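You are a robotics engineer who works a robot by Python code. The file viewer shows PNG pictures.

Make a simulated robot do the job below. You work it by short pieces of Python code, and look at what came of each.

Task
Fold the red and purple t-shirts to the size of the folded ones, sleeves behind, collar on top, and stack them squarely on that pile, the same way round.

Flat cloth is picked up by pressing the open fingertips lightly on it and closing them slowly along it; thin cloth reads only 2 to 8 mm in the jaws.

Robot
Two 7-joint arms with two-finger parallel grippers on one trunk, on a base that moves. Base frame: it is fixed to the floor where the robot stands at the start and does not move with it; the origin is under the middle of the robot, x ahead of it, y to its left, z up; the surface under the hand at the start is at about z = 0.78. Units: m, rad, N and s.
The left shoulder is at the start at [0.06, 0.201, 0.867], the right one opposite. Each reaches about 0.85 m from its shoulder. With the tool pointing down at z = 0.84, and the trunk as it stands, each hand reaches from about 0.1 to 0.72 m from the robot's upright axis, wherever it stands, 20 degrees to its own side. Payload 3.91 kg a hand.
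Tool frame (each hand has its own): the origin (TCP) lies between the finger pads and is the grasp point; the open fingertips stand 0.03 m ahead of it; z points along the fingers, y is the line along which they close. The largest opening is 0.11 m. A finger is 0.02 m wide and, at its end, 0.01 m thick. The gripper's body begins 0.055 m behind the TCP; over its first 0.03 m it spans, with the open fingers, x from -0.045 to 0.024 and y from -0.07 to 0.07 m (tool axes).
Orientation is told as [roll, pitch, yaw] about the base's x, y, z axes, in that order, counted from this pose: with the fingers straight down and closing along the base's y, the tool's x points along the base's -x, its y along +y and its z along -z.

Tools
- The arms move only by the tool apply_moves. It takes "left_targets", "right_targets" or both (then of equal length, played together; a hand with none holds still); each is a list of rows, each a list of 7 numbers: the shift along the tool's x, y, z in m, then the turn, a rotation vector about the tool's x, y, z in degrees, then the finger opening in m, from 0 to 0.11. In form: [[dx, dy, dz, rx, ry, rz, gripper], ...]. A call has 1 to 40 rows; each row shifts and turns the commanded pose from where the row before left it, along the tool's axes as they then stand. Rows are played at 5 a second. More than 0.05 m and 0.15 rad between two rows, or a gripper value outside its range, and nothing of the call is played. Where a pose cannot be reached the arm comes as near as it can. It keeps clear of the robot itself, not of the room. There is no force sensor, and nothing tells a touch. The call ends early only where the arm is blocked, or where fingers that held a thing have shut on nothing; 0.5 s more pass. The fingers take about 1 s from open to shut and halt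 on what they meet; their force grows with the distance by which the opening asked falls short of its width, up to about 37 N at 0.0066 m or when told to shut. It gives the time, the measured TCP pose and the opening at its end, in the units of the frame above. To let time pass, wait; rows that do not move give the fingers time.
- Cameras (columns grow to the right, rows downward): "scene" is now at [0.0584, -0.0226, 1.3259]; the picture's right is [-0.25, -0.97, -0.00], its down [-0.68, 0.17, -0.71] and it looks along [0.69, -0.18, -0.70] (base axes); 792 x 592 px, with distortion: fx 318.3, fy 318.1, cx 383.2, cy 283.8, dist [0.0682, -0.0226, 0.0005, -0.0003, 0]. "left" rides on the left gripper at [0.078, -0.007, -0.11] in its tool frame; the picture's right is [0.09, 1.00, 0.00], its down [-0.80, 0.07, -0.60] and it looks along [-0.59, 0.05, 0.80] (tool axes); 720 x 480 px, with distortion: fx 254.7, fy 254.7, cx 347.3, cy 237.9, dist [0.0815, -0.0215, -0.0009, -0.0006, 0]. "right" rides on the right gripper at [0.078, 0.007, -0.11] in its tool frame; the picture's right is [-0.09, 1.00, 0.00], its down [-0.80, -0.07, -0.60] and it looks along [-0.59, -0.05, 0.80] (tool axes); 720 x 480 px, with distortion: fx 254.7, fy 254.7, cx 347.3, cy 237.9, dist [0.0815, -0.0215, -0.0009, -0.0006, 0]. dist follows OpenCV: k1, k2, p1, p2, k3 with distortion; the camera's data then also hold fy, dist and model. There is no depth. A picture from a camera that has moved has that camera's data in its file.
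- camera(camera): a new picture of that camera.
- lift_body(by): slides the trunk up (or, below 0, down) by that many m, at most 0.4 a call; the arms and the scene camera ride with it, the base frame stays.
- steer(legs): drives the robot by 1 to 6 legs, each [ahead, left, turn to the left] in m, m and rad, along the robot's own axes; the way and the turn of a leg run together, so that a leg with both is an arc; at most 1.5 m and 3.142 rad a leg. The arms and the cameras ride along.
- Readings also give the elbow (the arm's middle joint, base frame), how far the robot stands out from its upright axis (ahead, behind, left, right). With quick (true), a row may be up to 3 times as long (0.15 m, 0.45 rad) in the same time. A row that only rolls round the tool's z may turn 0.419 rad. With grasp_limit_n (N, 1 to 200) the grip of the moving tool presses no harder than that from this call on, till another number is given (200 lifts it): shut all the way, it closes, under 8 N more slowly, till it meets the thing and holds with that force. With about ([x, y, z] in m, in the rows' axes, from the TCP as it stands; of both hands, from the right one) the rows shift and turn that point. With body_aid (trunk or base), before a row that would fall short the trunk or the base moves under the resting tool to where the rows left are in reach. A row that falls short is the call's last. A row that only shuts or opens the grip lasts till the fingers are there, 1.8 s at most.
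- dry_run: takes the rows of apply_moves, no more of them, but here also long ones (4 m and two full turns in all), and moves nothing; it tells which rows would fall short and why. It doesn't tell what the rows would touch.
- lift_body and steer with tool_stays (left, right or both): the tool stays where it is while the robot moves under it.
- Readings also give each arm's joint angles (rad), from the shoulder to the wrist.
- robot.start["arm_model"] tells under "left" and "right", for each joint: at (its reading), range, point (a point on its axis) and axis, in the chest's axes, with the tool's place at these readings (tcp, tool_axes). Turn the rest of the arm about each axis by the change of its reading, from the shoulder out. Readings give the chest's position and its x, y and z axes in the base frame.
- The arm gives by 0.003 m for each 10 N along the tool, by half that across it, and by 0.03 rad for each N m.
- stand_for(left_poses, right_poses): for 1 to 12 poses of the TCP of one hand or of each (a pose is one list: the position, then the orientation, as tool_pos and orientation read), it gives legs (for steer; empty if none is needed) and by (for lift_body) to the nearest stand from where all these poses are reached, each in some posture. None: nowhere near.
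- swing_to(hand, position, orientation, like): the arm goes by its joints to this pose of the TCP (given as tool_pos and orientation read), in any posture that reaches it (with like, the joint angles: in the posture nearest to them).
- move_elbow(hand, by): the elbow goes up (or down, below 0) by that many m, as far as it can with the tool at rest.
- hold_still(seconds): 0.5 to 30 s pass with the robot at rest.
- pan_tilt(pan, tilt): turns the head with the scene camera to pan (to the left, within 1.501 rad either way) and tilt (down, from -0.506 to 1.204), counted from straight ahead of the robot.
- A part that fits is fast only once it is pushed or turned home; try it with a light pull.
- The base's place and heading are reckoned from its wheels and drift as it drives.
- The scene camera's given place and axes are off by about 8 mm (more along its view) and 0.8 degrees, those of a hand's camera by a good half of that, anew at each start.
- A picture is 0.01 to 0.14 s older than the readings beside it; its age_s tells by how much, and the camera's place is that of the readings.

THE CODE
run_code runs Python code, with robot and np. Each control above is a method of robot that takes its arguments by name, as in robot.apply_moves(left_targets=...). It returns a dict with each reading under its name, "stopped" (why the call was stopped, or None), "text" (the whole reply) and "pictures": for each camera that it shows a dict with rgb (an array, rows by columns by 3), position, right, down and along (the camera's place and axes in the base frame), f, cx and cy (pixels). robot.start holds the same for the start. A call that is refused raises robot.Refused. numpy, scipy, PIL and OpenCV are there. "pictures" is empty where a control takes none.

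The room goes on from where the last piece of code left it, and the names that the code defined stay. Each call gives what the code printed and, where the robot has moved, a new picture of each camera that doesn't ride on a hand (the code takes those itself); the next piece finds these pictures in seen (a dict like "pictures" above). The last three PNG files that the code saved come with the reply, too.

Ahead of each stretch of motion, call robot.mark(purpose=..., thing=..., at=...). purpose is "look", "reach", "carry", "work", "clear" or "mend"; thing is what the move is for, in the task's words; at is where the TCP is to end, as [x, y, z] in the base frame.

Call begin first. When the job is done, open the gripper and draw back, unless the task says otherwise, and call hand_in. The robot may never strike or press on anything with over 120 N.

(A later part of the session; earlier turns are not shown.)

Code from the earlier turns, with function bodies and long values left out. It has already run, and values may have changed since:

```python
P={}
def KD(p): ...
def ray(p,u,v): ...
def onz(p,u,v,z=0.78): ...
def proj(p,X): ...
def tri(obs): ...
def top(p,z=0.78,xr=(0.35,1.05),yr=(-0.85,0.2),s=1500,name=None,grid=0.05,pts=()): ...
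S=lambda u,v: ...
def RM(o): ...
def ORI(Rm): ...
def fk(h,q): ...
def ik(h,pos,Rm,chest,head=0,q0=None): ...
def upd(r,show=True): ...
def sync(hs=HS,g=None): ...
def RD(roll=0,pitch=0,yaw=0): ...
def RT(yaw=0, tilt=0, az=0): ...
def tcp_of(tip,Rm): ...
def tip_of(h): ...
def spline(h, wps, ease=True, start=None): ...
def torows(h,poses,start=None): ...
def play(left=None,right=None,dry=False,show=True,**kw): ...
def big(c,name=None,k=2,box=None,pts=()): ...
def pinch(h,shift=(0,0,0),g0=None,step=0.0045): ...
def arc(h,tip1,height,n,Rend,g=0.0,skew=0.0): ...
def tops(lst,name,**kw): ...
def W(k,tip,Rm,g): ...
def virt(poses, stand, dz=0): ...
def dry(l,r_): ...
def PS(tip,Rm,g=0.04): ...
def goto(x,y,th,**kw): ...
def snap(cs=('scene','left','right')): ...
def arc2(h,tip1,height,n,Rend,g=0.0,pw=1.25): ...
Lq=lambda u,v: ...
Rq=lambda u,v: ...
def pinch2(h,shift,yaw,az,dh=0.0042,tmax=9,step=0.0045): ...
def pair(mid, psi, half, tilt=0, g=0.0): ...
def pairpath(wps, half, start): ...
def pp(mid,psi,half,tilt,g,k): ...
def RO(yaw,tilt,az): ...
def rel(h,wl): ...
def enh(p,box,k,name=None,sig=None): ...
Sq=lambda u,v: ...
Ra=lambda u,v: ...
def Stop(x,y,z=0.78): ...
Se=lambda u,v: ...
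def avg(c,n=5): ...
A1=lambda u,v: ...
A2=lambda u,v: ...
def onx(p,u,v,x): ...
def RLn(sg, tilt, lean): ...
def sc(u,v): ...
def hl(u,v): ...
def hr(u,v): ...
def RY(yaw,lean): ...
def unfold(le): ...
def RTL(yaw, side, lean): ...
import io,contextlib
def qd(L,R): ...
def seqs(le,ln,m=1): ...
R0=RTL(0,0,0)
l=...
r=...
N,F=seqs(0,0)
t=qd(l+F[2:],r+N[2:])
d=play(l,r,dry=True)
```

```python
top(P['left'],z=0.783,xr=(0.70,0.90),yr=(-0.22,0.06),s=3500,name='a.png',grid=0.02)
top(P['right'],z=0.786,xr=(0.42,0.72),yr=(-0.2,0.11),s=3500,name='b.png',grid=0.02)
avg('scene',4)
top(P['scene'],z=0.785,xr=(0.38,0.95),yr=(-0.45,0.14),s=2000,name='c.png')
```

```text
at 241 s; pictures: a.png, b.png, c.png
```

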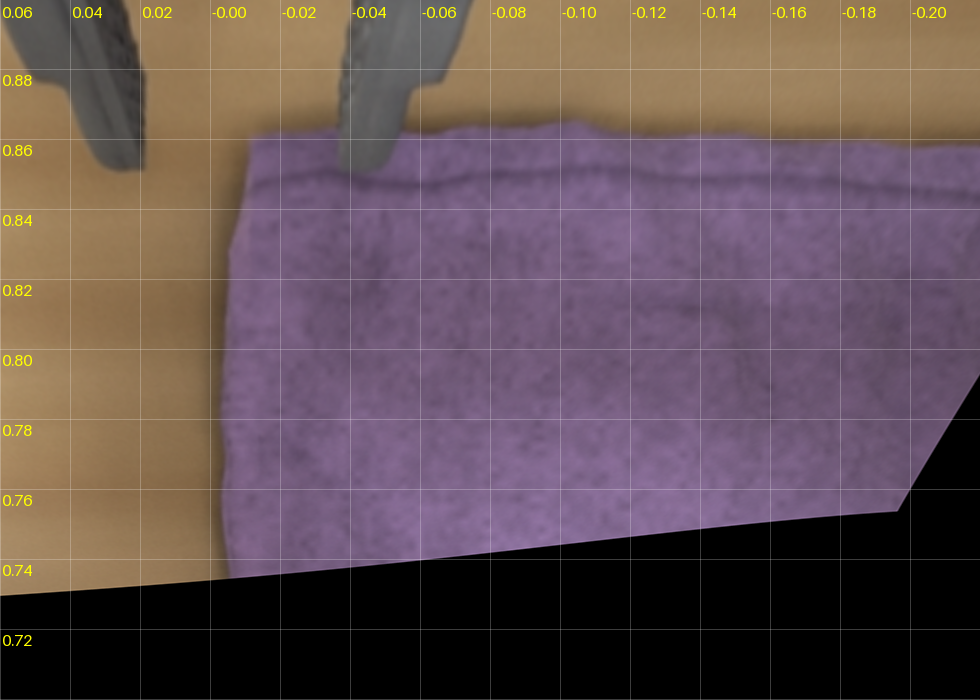

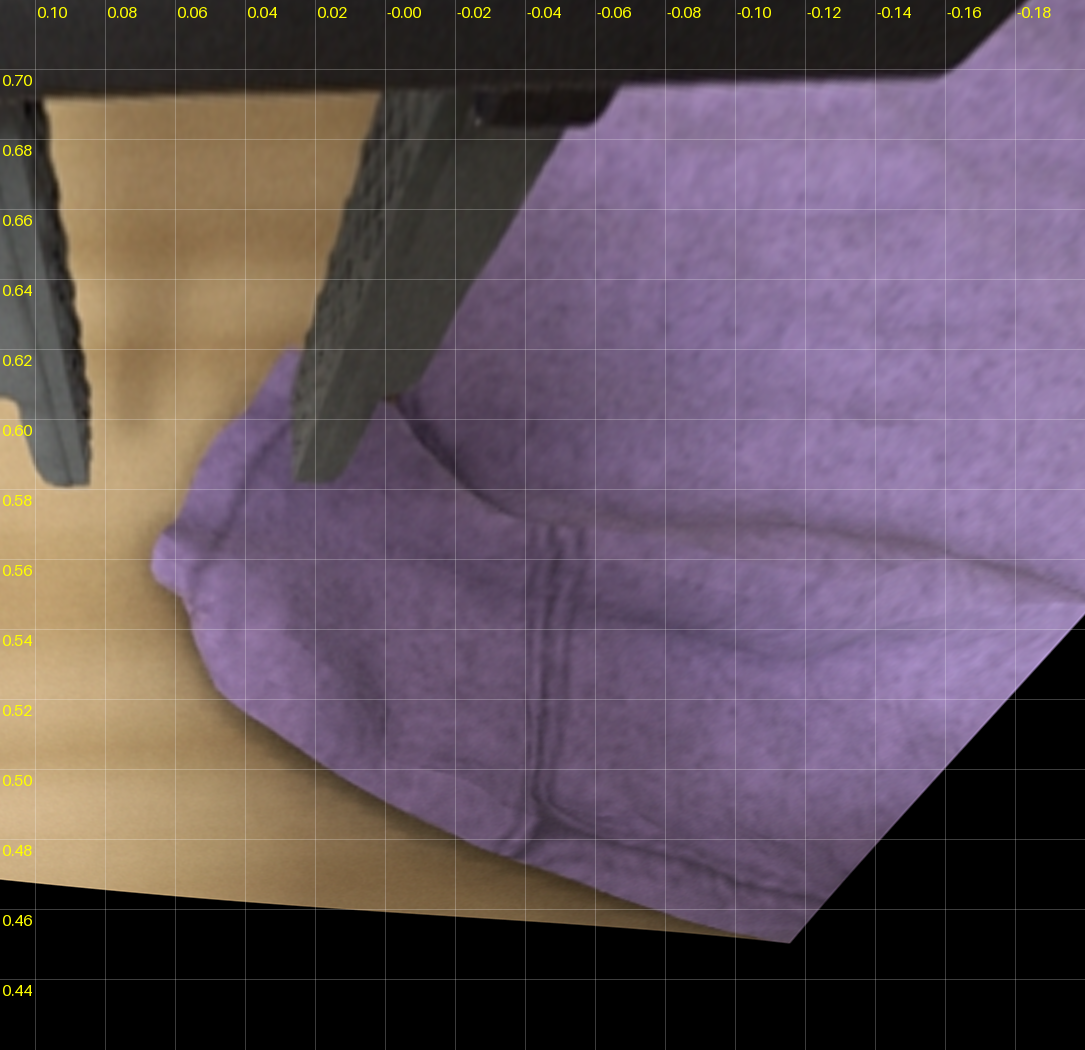

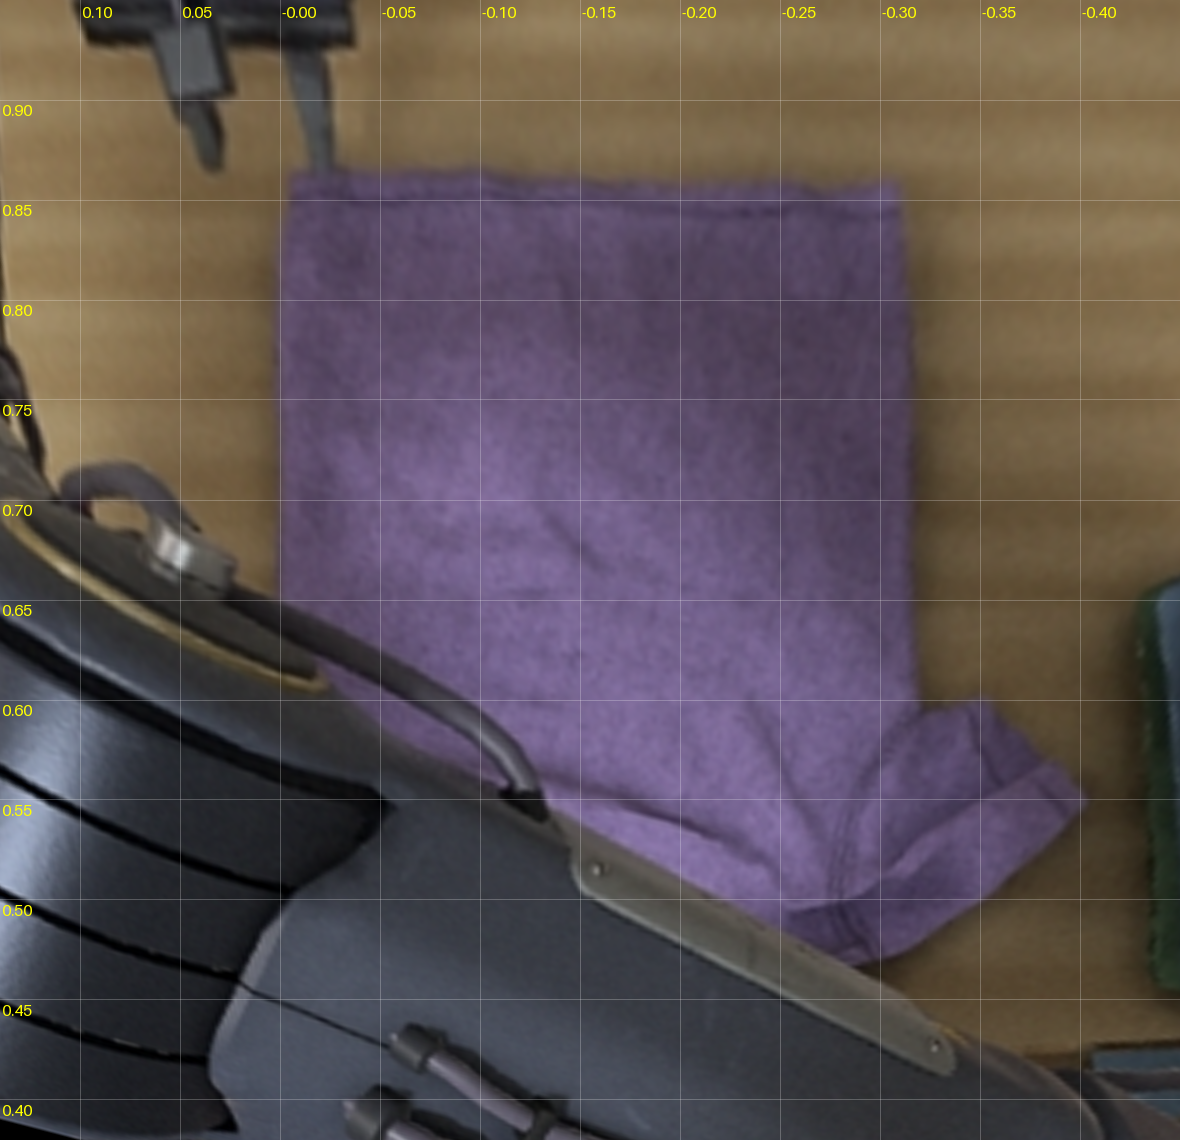

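```python
l=spline('left',[W(4,[0.838,-0.016,0.80],R0,0.04),W(8,[0.838,-0.017,0.779],R0,0.04)])
r=spline('right',[W(4,[0.551,0.051,0.803],R0,0.04),W(8,[0.55,0.049,0.779],R0,0.04)])
d=play(l,r,dry=True)
if 'short' not in d['text']:
    robot.mark(purpose='reach',thing='purple t-shirt, left cuff and hem corner',at=[0.55,0.049,0.809])
    play(l,r)
    snap(['left','right']); big('left','a.png',3,box=(220,110,480,300)); big('right','b.png',3,box=(220,110,480,300))
```

```text
left rows 8 max step 0.0105 turn 0.0
right rows 8 max step 0.0115 turn 0.0
every row is in reach
t 242.8 stopped: None
  left [0.8383, -0.0161, 0.8125] [ 0.  -0.4  0. ] gap 0.0403 q [ 0.15  1.34  0.46  0.97 -0.95  1.08  0.52] elb [0.595, 0.119, 1.163]
  right [0.5508, 0.0506, 0.8119] [-0.1  0.   0. ] gap 0.0407 q [-1.26  1.47 -0.54  1.39  0.58  0.74  0.6 ] elb [0.375, -0.068, 1.248]
  base [0.2092, -0.1571, 0.006] chest [0.2131, -0.1555, 1.1067]
  err mm {'left': array([0.3, 0.9, 3.5]), 'right': array([0.8, 1.6, 2.9])}
at 243 s; pictures: scene, a.png, b.png
```

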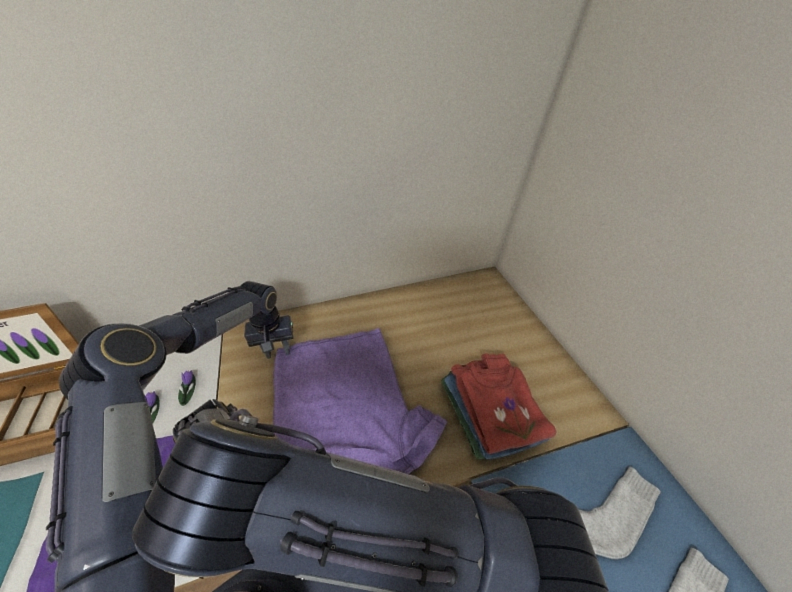

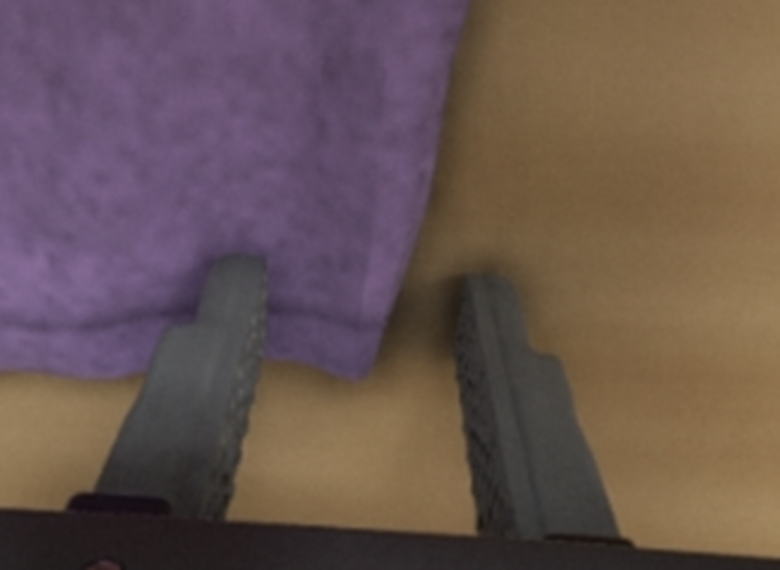

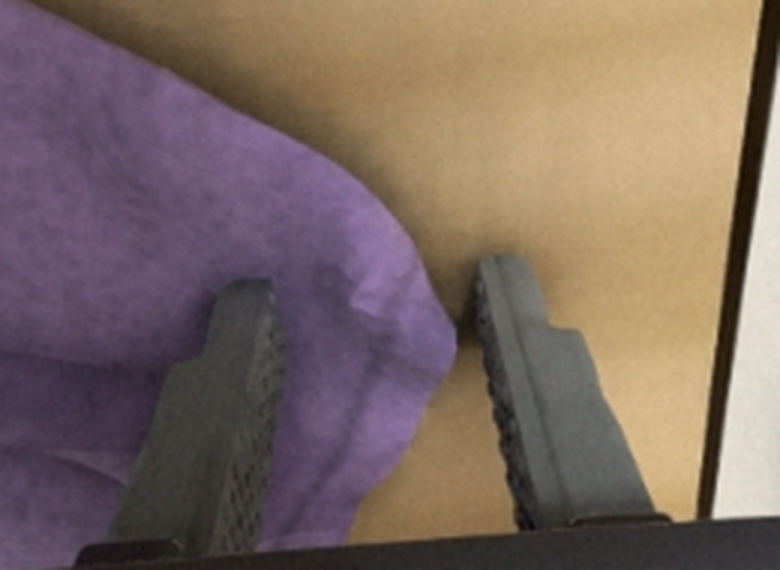

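```python
l=pinch('left',(0,-0.012,0)); r=pinch('right',(0,-0.012,0))
robot.mark(purpose='work',thing='purple t-shirt, fold the left side in',at=[0.55,-0.177,0.828])
play(l,r)
snap(['left','right']); big('left','a.png',3,box=(220,110,480,300)); big('right','b.png',3,box=(220,110,480,300))
l=arc('left',np.array([0.838,-0.111,0.80]),0.028,22,RTL(0,22,0)); r=arc('right',np.array([0.552,-0.177,0.803]),0.078,22,RTL(0,22,0))
d=play(l,r,dry=True)
print(np.round([a[0]+a[1][:,2]*0.03 for a in l][::3],3));print(np.round([a[0]+a[1][:,2]*0.03 for a in r][::3],3))
```

```text
t 244.7 stopped: None
  left [0.8393, -0.0268, 0.8125] [ 0.4 -0.4 -0.1] gap 0.0034 q [ 0.12  1.35  0.46  0.95 -0.94  1.09  0.53] elb [0.597, 0.11, 1.162]
  right [0.5511, 0.0399, 0.8121] [-0.1 -0.1  0. ] gap 0.0042 q [-1.25  1.45 -0.53  1.43  0.58  0.71  0.57] elb [0.377, -0.072, 1.253]
  base [0.2092, -0.157, 0.006] chest [0.2131, -0.1554, 1.1063]
  err mm {'left': array([1.3, 2.2, 3.5]), 'right': array([1.1, 2.9, 3.1])}
left rows 22 max step 0.0082 turn 0.022
right rows 22 max step 0.0199 turn 0.022
every row is in reach
[[ 0.838 -0.029  0.781]
 [ 0.838 -0.033  0.791]
 [ 0.838 -0.044  0.804]
 [ 0.838 -0.063  0.815]
 [ 0.838 -0.084  0.819]
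 [ 0.838 -0.101  0.816]
 [ 0.838 -0.109  0.808]
 [ 0.838 -0.111  0.8  ]]
[[ 0.55   0.037  0.785]
 [ 0.55   0.028  0.812]
 [ 0.55  -0.001  0.843]
 [ 0.551 -0.051  0.866]
 [ 0.551 -0.107  0.868]
 [ 0.552 -0.151  0.851]
 [ 0.552 -0.172  0.825]
 [ 0.552 -0.177  0.803]]
at 245 s; pictures: scene, a.png, b.png
```

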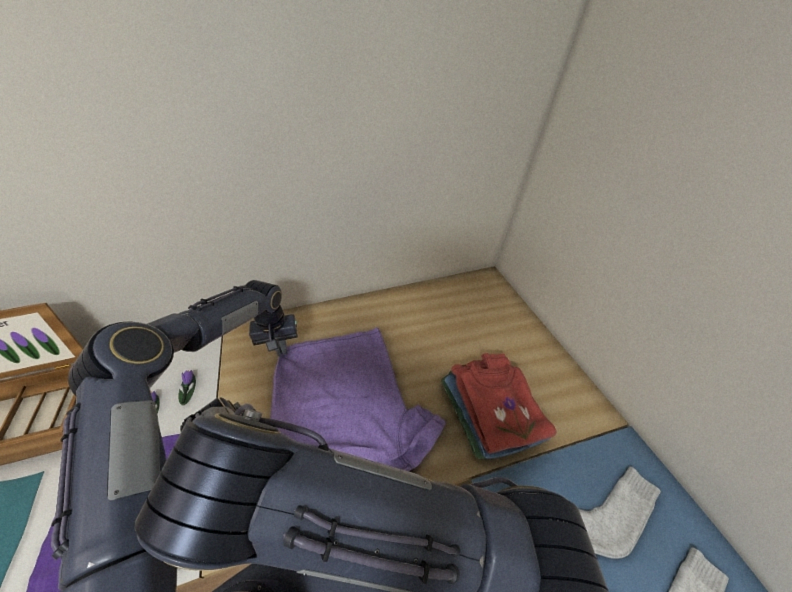

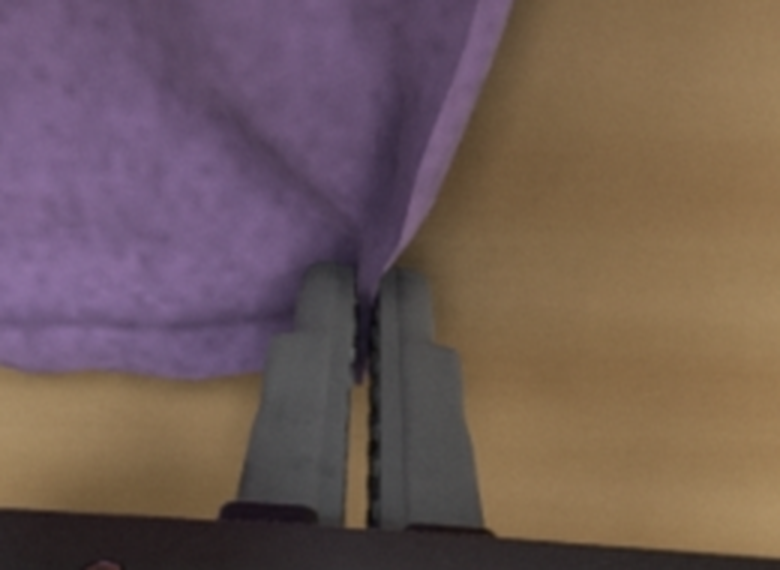

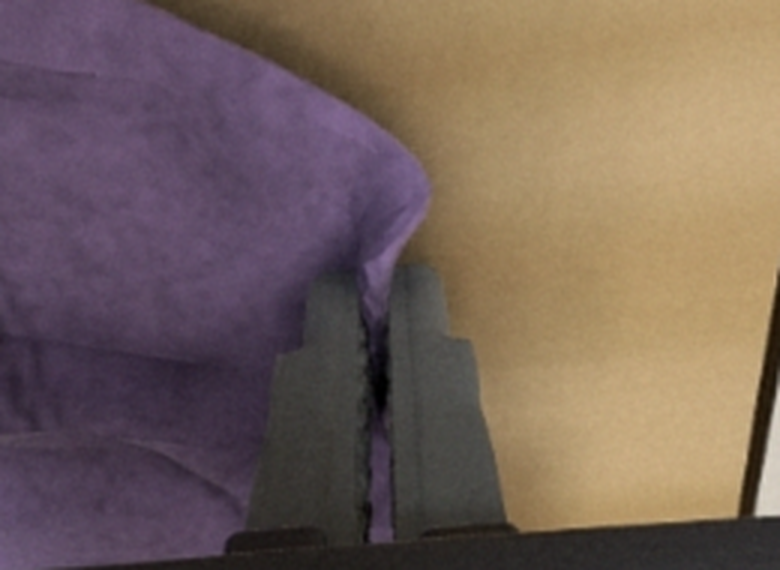

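```python
play(l,r)
avg('scene',3);avg('left',2);avg('right',2)
tops([(P['left'],0.79),(P['right'],0.79)],'a.png',xr=(0.42,0.92),yr=(-0.36,0.04),s=2000,grid=0.02)
big('left','b.png',2); big('right','c.png',2)
```

```text
t 250.2 stopped: None
  left [0.838, -0.1215, 0.8276] [22.1 -0.1  0. ] gap 0.0034 q [-0.26  1.57  0.29  0.6  -1.01  1.41  0.69] elb [0.597, -0.034, 1.137]
  right [0.5523, -0.1887, 0.8316] [22.1 -0.1 -0.1] gap 0.0042 q [-0.18  0.93  0.02  2.17  0.59  0.03 -0.39] elb [0.541, -0.3799, 1.313]
  base [0.2091, -0.1571, 0.006] chest [0.2144, -0.1572, 1.1074]
  err mm {'left': array([ 0. ,  0.7, -0.2]), 'right': array([ 0.3, -0.5,  0.8])}
at 250 s; pictures: scene, a.png, b.png, c.png
```

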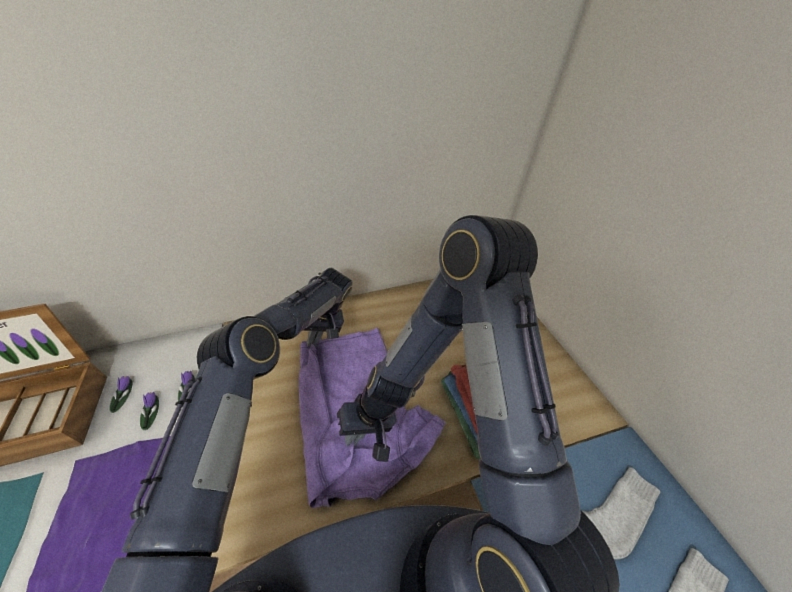

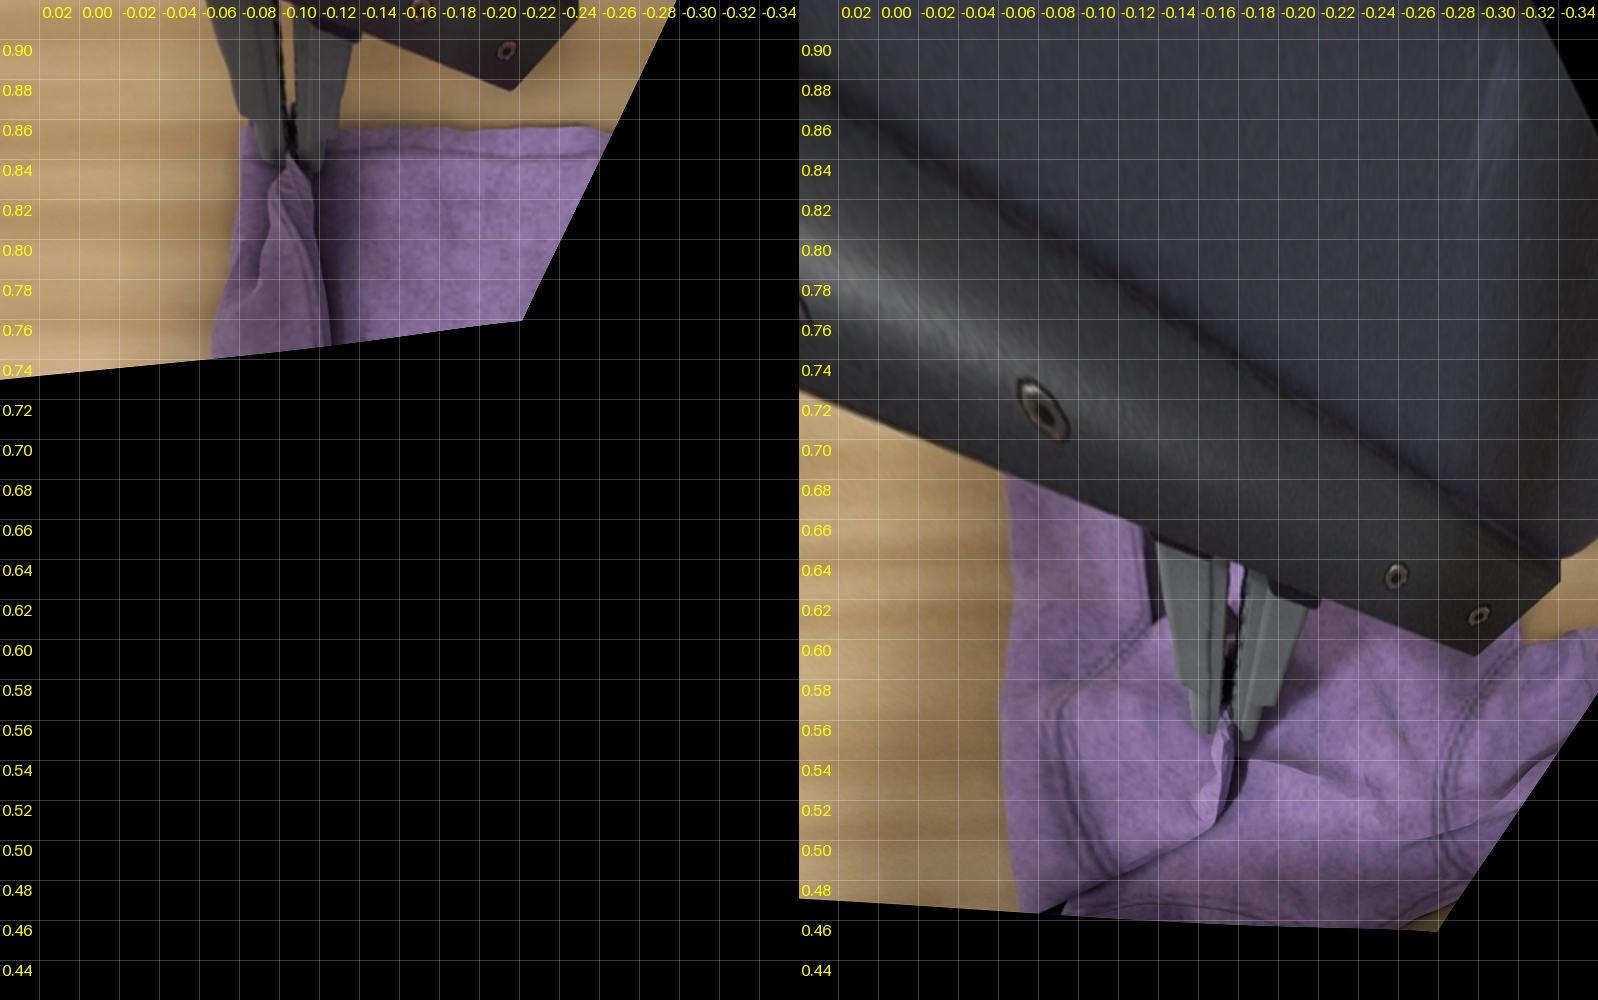

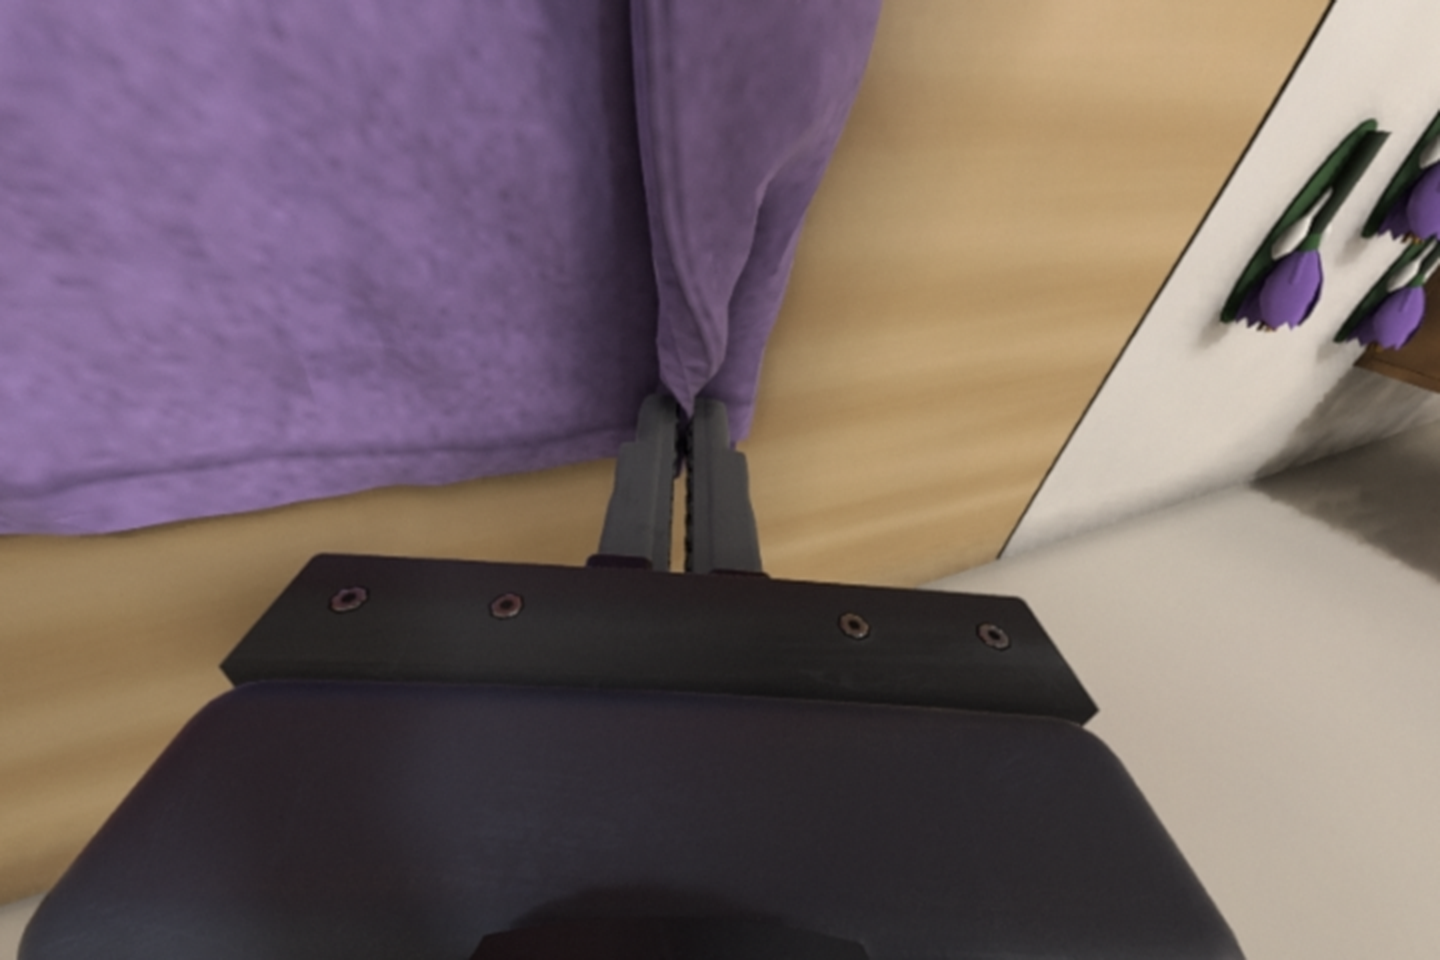

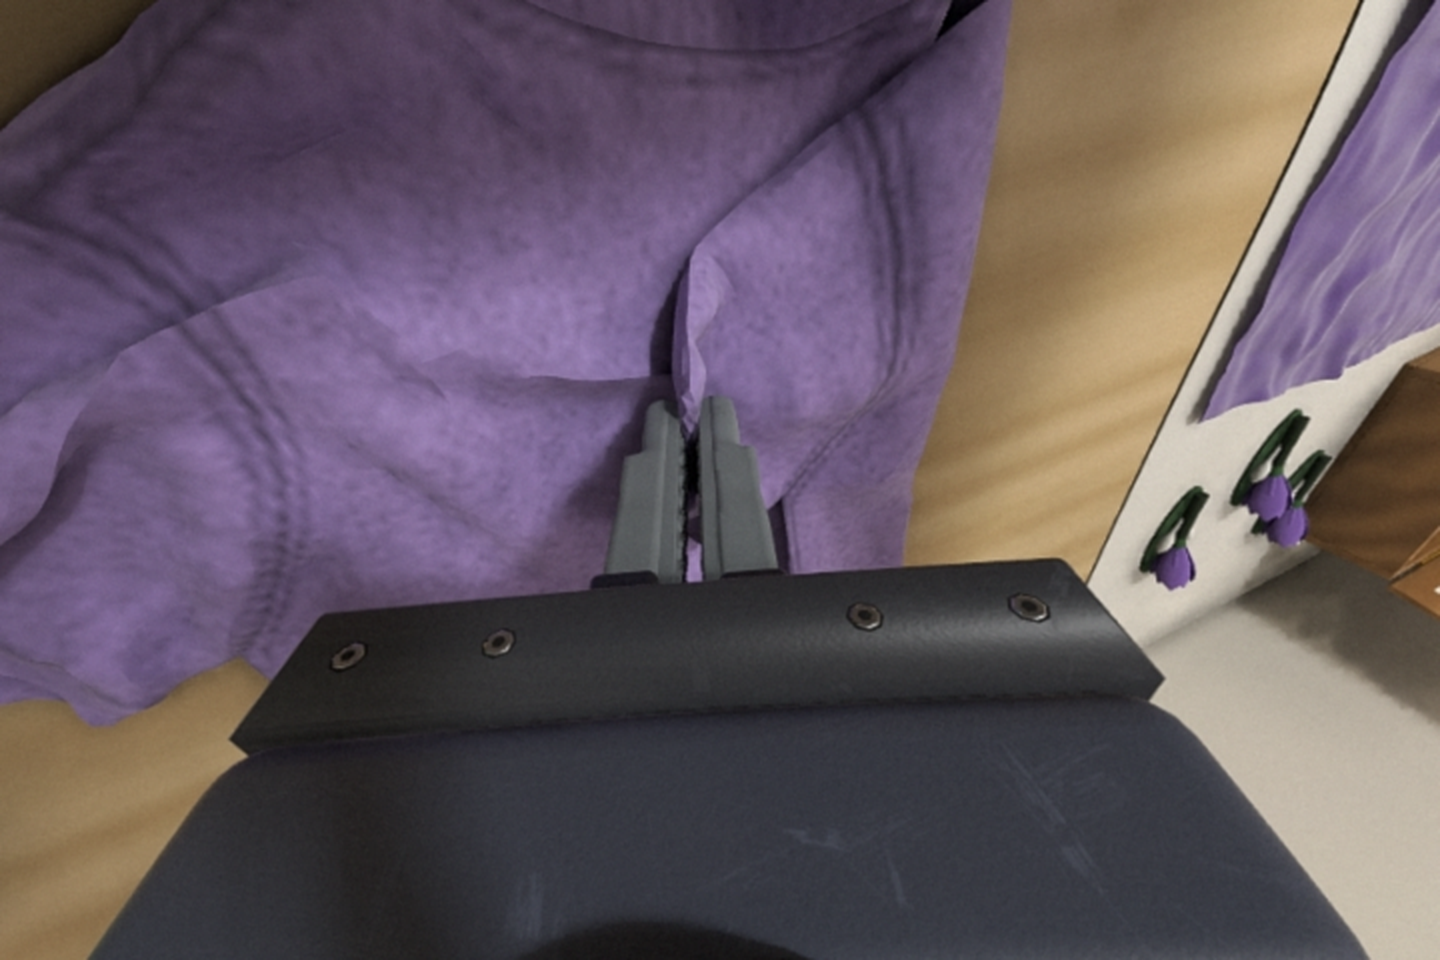

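```python
top(P['scene'],z=0.79,xr=(0.40,0.92),yr=(-0.44,0.04),s=2400,name='a.png',grid=0.02)
```

```text
at 250 s; pictures: a.png
```

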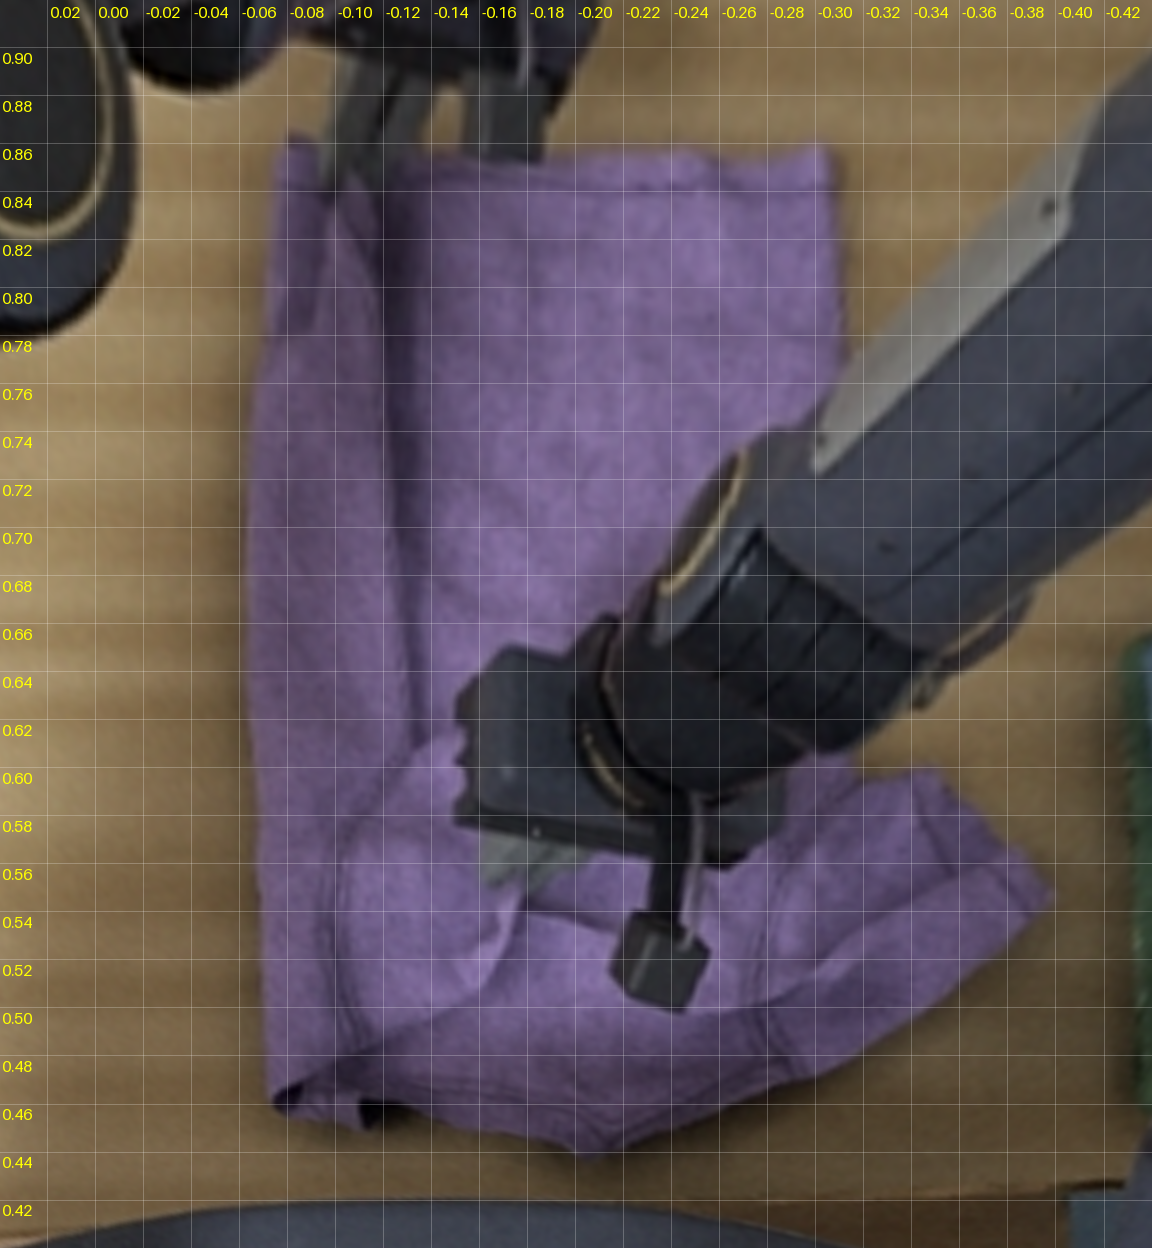

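```python
tl,tr=tip_of('left'),tip_of('right')
lw=[W(3,tl+[0,-0.003,-0.002],RTL(0,17,0),0.024),W(8,tl+[0,-0.036,-0.007],RTL(0,4,0),0.026),W(11,tl+[0,-0.048,0.008],RTL(0,0,0),0.03),W(15,[0.82,-0.15,0.865],R0,0.04),W(22,[0.70,-0.08,0.89],R0,0.04),W(29,[0.585,-0.06,0.89],R0,0.04)]
rw=[W(3,tr+[0,-0.003,-0.002],RTL(0,17,0),0.026),W(8,tr+[0,-0.038,-0.005],RTL(0,4,0),0.028),W(11,tr+[0,-0.052,0.009],RTL(0,0,0),0.03),W(15,[0.575,-0.27,0.87],R0,0.04),W(22,[0.72,-0.34,0.885],R0,0.04),W(29,[0.832,-0.31,0.84],R0,0.04)]
l=spline('left',lw); r=spline('right',rw)
d=play(l,r,dry=True)
if 'short' not in d['text']:
    robot.mark(purpose='reach',thing='purple t-shirt, right hem corner and cuff',at=[0.832,-0.31,0.87])
    play(l,r)
    avg('scene',3);avg('left',2);avg('right',2)
    top(P['scene'],z=0.79,xr=(0.40,0.92),yr=(-0.44,0.04),s=2400,name='a.png',grid=0.02)
    big('left','b.png',2); top(P['right'],z=0.783,xr=(0.70,0.90),yr=(-0.38,-0.05),s=3500,name='c.png',grid=0.02)
```

```text
left rows 29 max step 0.0242 turn 0.045
right rows 29 max step 0.0274 turn 0.045
every row is in reach
t 257.0 stopped: None
  left [0.585, -0.0589, 0.9195] [ 0.3 -0.1  0. ] gap 0.0407 q [ 0.07  0.72  0.49  2.08 -0.99  0.82  1.17] elb [0.492, 0.148, 1.34]
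  right [0.8323, -0.3101, 0.8712] [ 0.   0.  -0.1] gap 0.0399 q [-0.4   1.26 -0.76  1.07  0.44  1.   -0.14] elb [0.569, -0.273, 1.246]
  base [0.2091, -0.1571, 0.006] chest [0.2143, -0.1565, 1.1065]
  err mm {'left': array([-0. ,  1.1, -0.5]), 'right': array([ 0.3, -0.1,  1.2])}
at 257 s; pictures: scene, a.png, b.png, c.png
```

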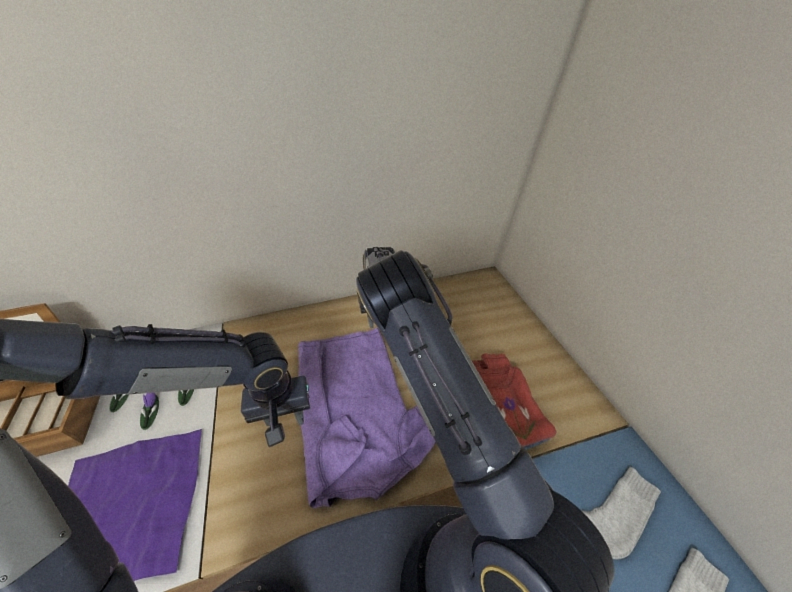

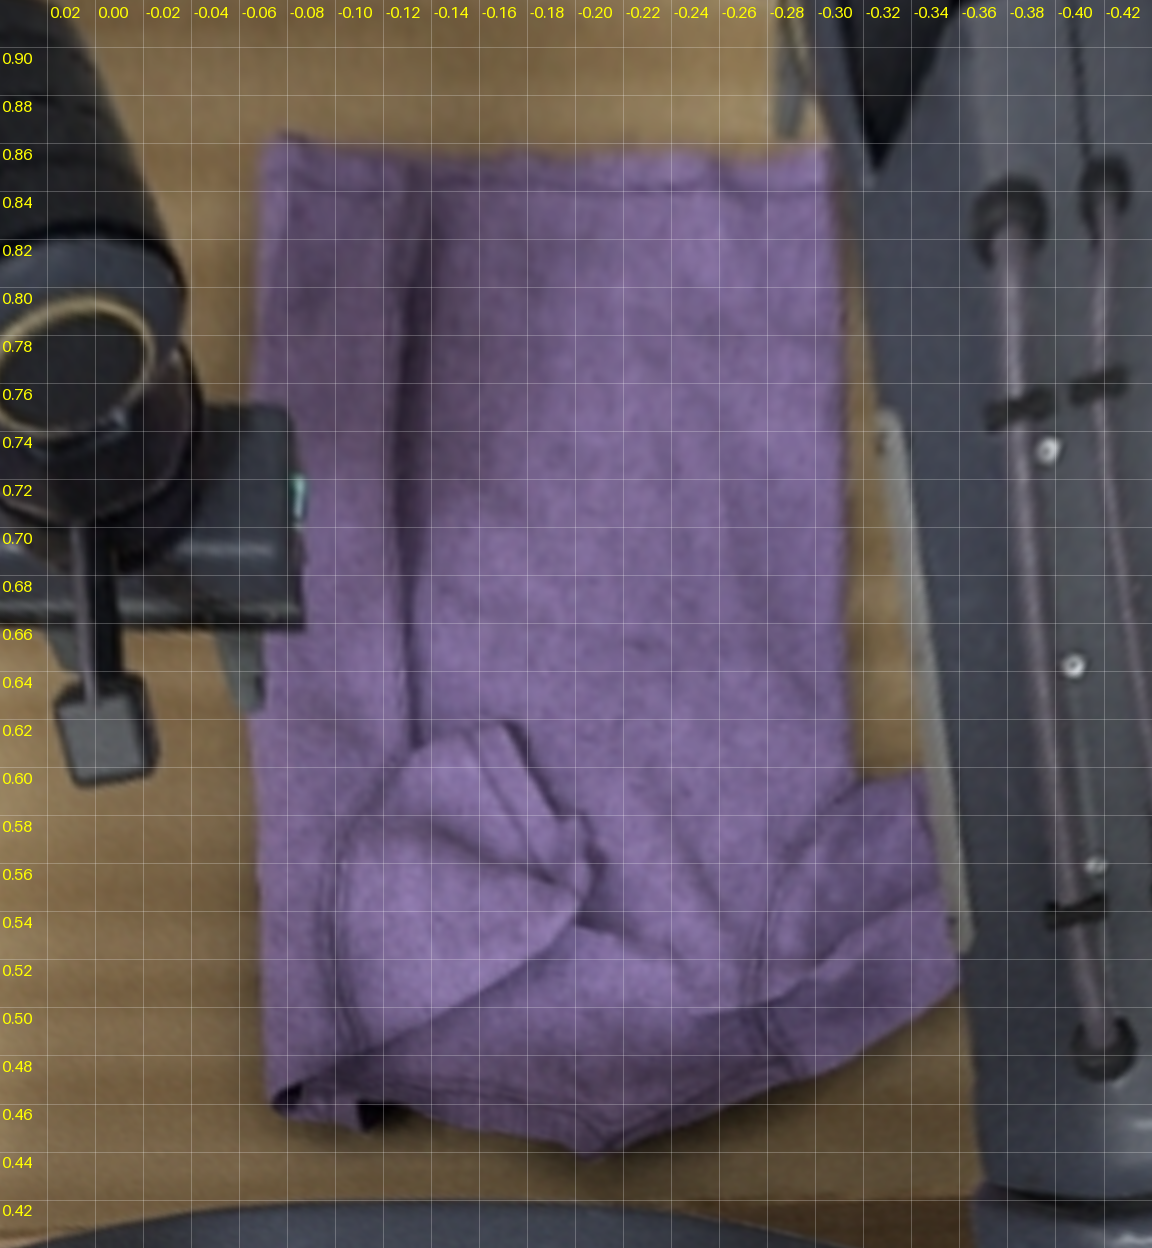

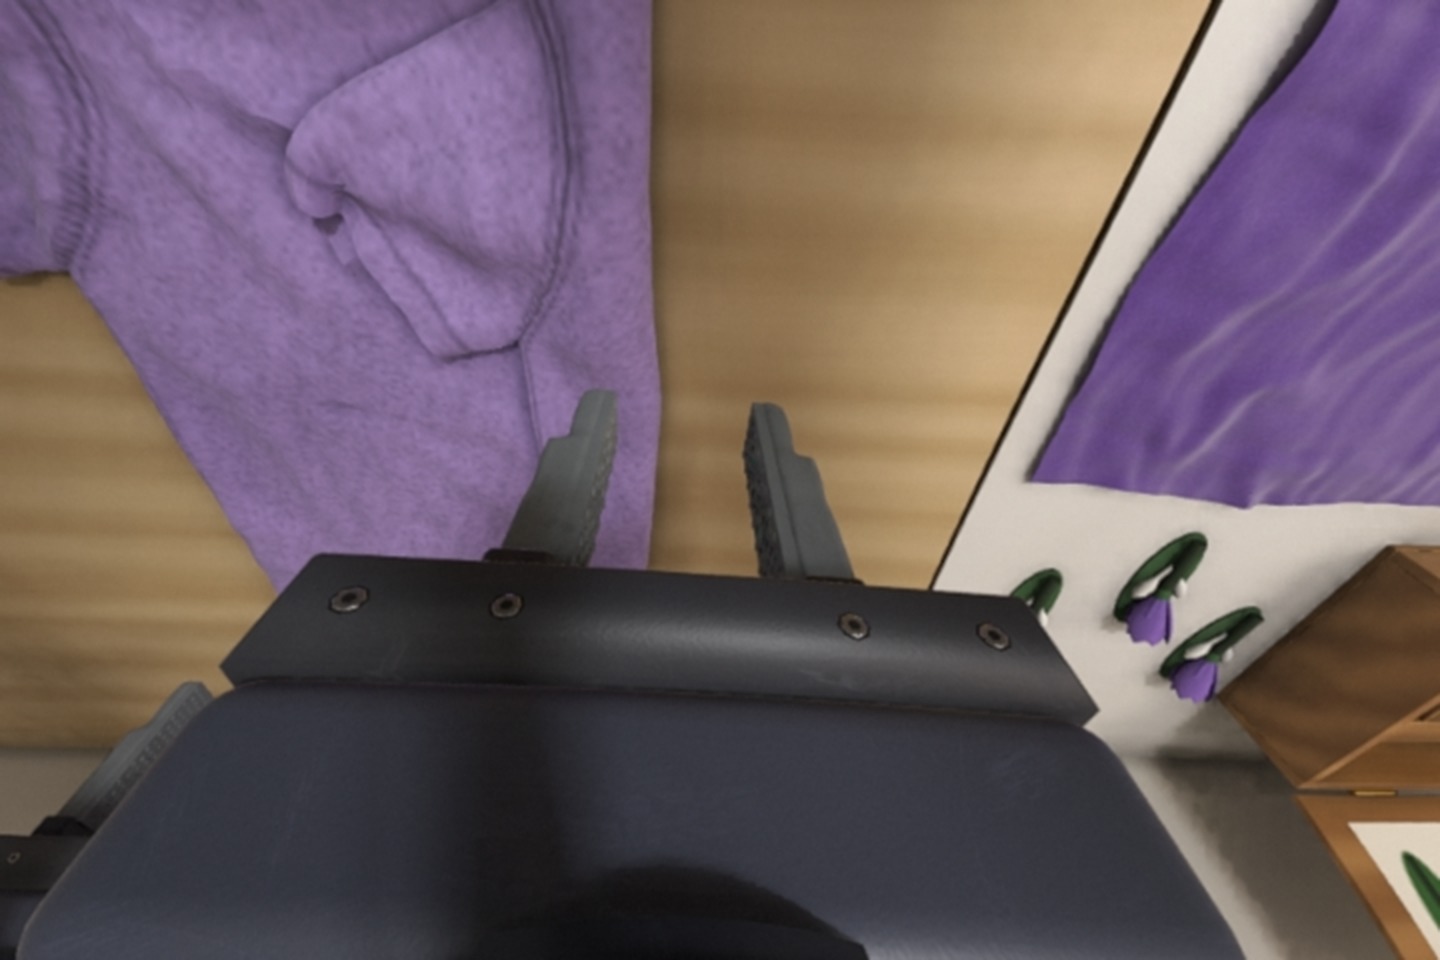

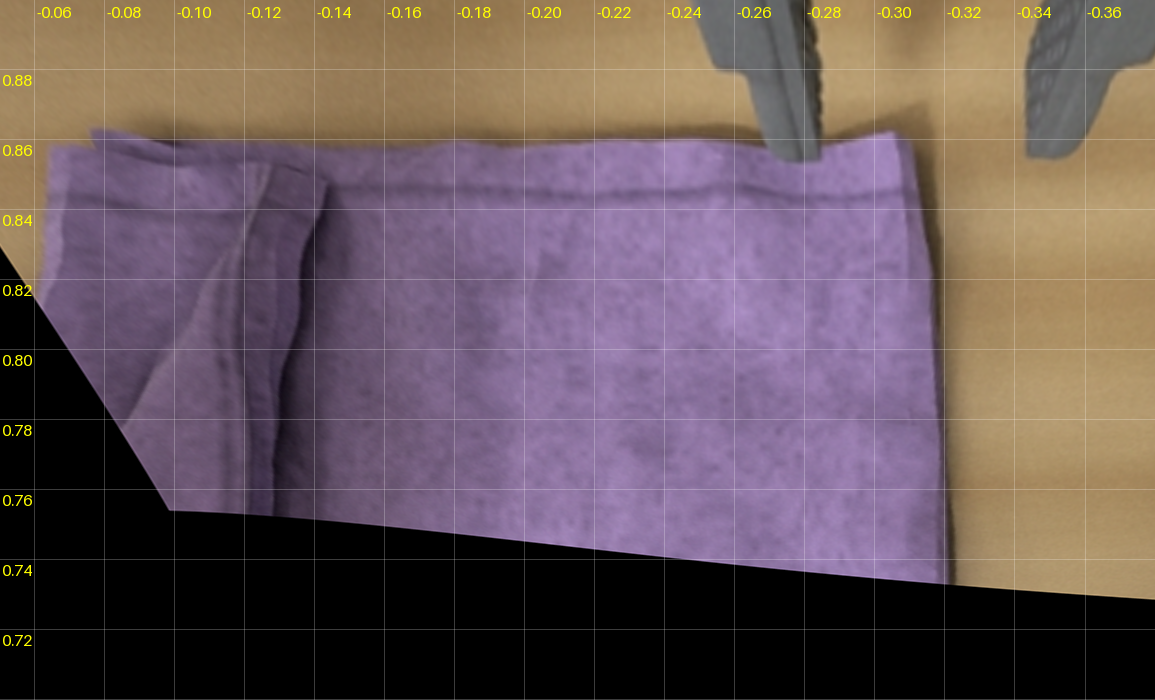

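```python
l=spline('left',[W(9,[0.555,-0.24,0.885],R0,0.04),W(18,[0.543,-0.385,0.845],R0,0.04)])
r=spline('right',[W(18,[0.836,-0.308,0.825],R0,0.04)])
N=[PS([0.543,-0.39,0.78],R0),PS([0.543,-0.35,0.85],RTL(0,-5,0)),PS([0.543,-0.25,0.88],RTL(0,-10,0)),PS([0.545,-0.122,0.806],RTL(0,-22,0)),PS([0.545,-0.08,0.80],RTL(0,-4,0))]
F=[PS([0.838,-0.307,0.78],R0),PS([0.838,-0.285,0.805],RTL(0,-5,0)),PS([0.838,-0.245,0.82],RTL(0,-10,0)),PS([0.838,-0.202,0.80],RTL(0,-22,0)),PS([0.838,-0.165,0.795],RTL(0,-4,0))]
print(qd(l+N,r+F)); d=play(l,r,dry=True)
```

```text
left hand would fall short: row 21 (row 21: the arm would meet the other arm; short by 0.024 m and 0.017 rad; another posture of the arm reaches the last pose)
left rows 18 max step 0.0222 turn 0.0
right rows 18 max step 0.0009 turn 0.0
every row is in reach
at 257 s; pictures: scene
```

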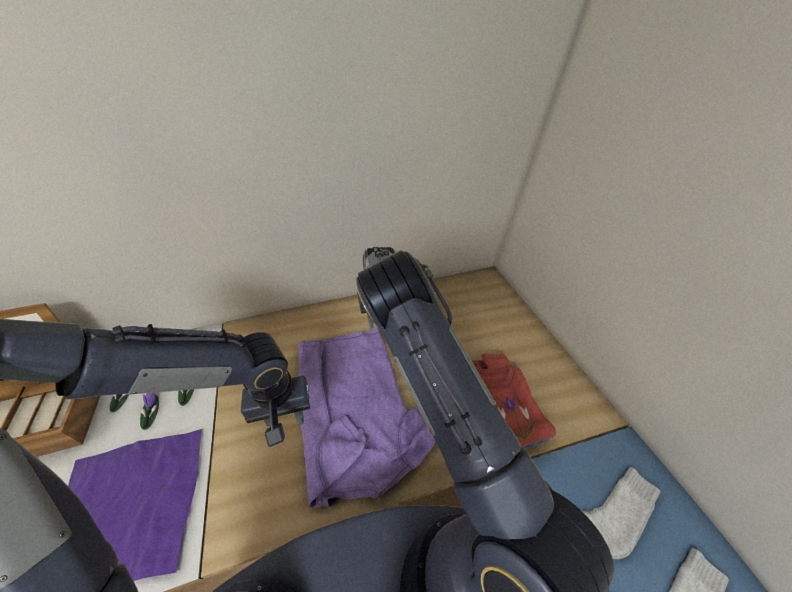

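```python
print(tip_of('left'), tip_of('right'))
def arcp(t0,t1,hh,n,side,lean0=0,lean1=0):
    out=[]
    t0=np.array(t0,float);t1=np.array(t1,float)
    for i in range(1,n+1):
        s=i/n; u=(1-np.cos(np.pi*s))/2
        out.append(PS(t0+(t1-t0)*u+np.array([0,0,hh*np.sin(np.pi*s)]),RTL(0,side*u,lean0+(lean1-lean0)*u)))
    return out
for lnN,lnF,sideN in ((0,0,-22),(8,0,-22),(0,-6,-22),(0,0,-12)):
    l=spline('left',[W(6,[0.555,-0.24,0.885],RTL(0,0,lnN/2),0.04),W(12,[0.543,-0.385,0.845],RTL(0,0,lnN),0.04),W(15,[0.543,-0.38,0.78],RTL(0,0,lnN),0.04)])
    r=spline('right',[W(12,[0.836,-0.308,0.825],RTL(0,0,lnF),0.04),W(15,[0.838,-0.295,0.78],RTL(0,0,lnF),0.04)])
    N=arcp([0.543,-0.38,0.78],[0.545,-0.122,0.806],0.09,20,sideN,lnN,lnN)+[PS([0.545,-0.08,0.80],RTL(0,-4,lnN))]
    F=arcp([0.838,-0.295,0.78],[0.838,-0.202,0.80],0.03,20,-22,lnF,lnF)+[PS([0.838,-0.165,0.795],RTL(0,-4,lnF))]
    print(lnN,lnF,sideN,qd(l+N,r+F))
```

```text
[ 0.5851 -0.0588  0.8895] [ 0.8323 -0.3101  0.8412]
0 0 -22 left hand would fall short: row 24 (row 24: the arm would meet the other arm; short by 0.017 m and 0.017 rad; another posture of the arm reaches the last pose)
8 0 -22 left hand would fall short: row 23 (row 23: the arm would meet the other arm; short by 0.021 m and 0.035 rad; another posture of the arm reaches the last pose)
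0 -6 -22 left hand would fall short: row 22, 23 (row 22: the arm would meet the other arm; short by 0.019 m and 0.017 rad; another posture of the arm reaches the last pose)
0 0 -12 left hand would fall short: row 24 (row 24: the arm would meet the other arm; short by 0.014 m and 0.017 rad; another posture of the arm reaches the last pose)
at 257 s; pictures: scene
```

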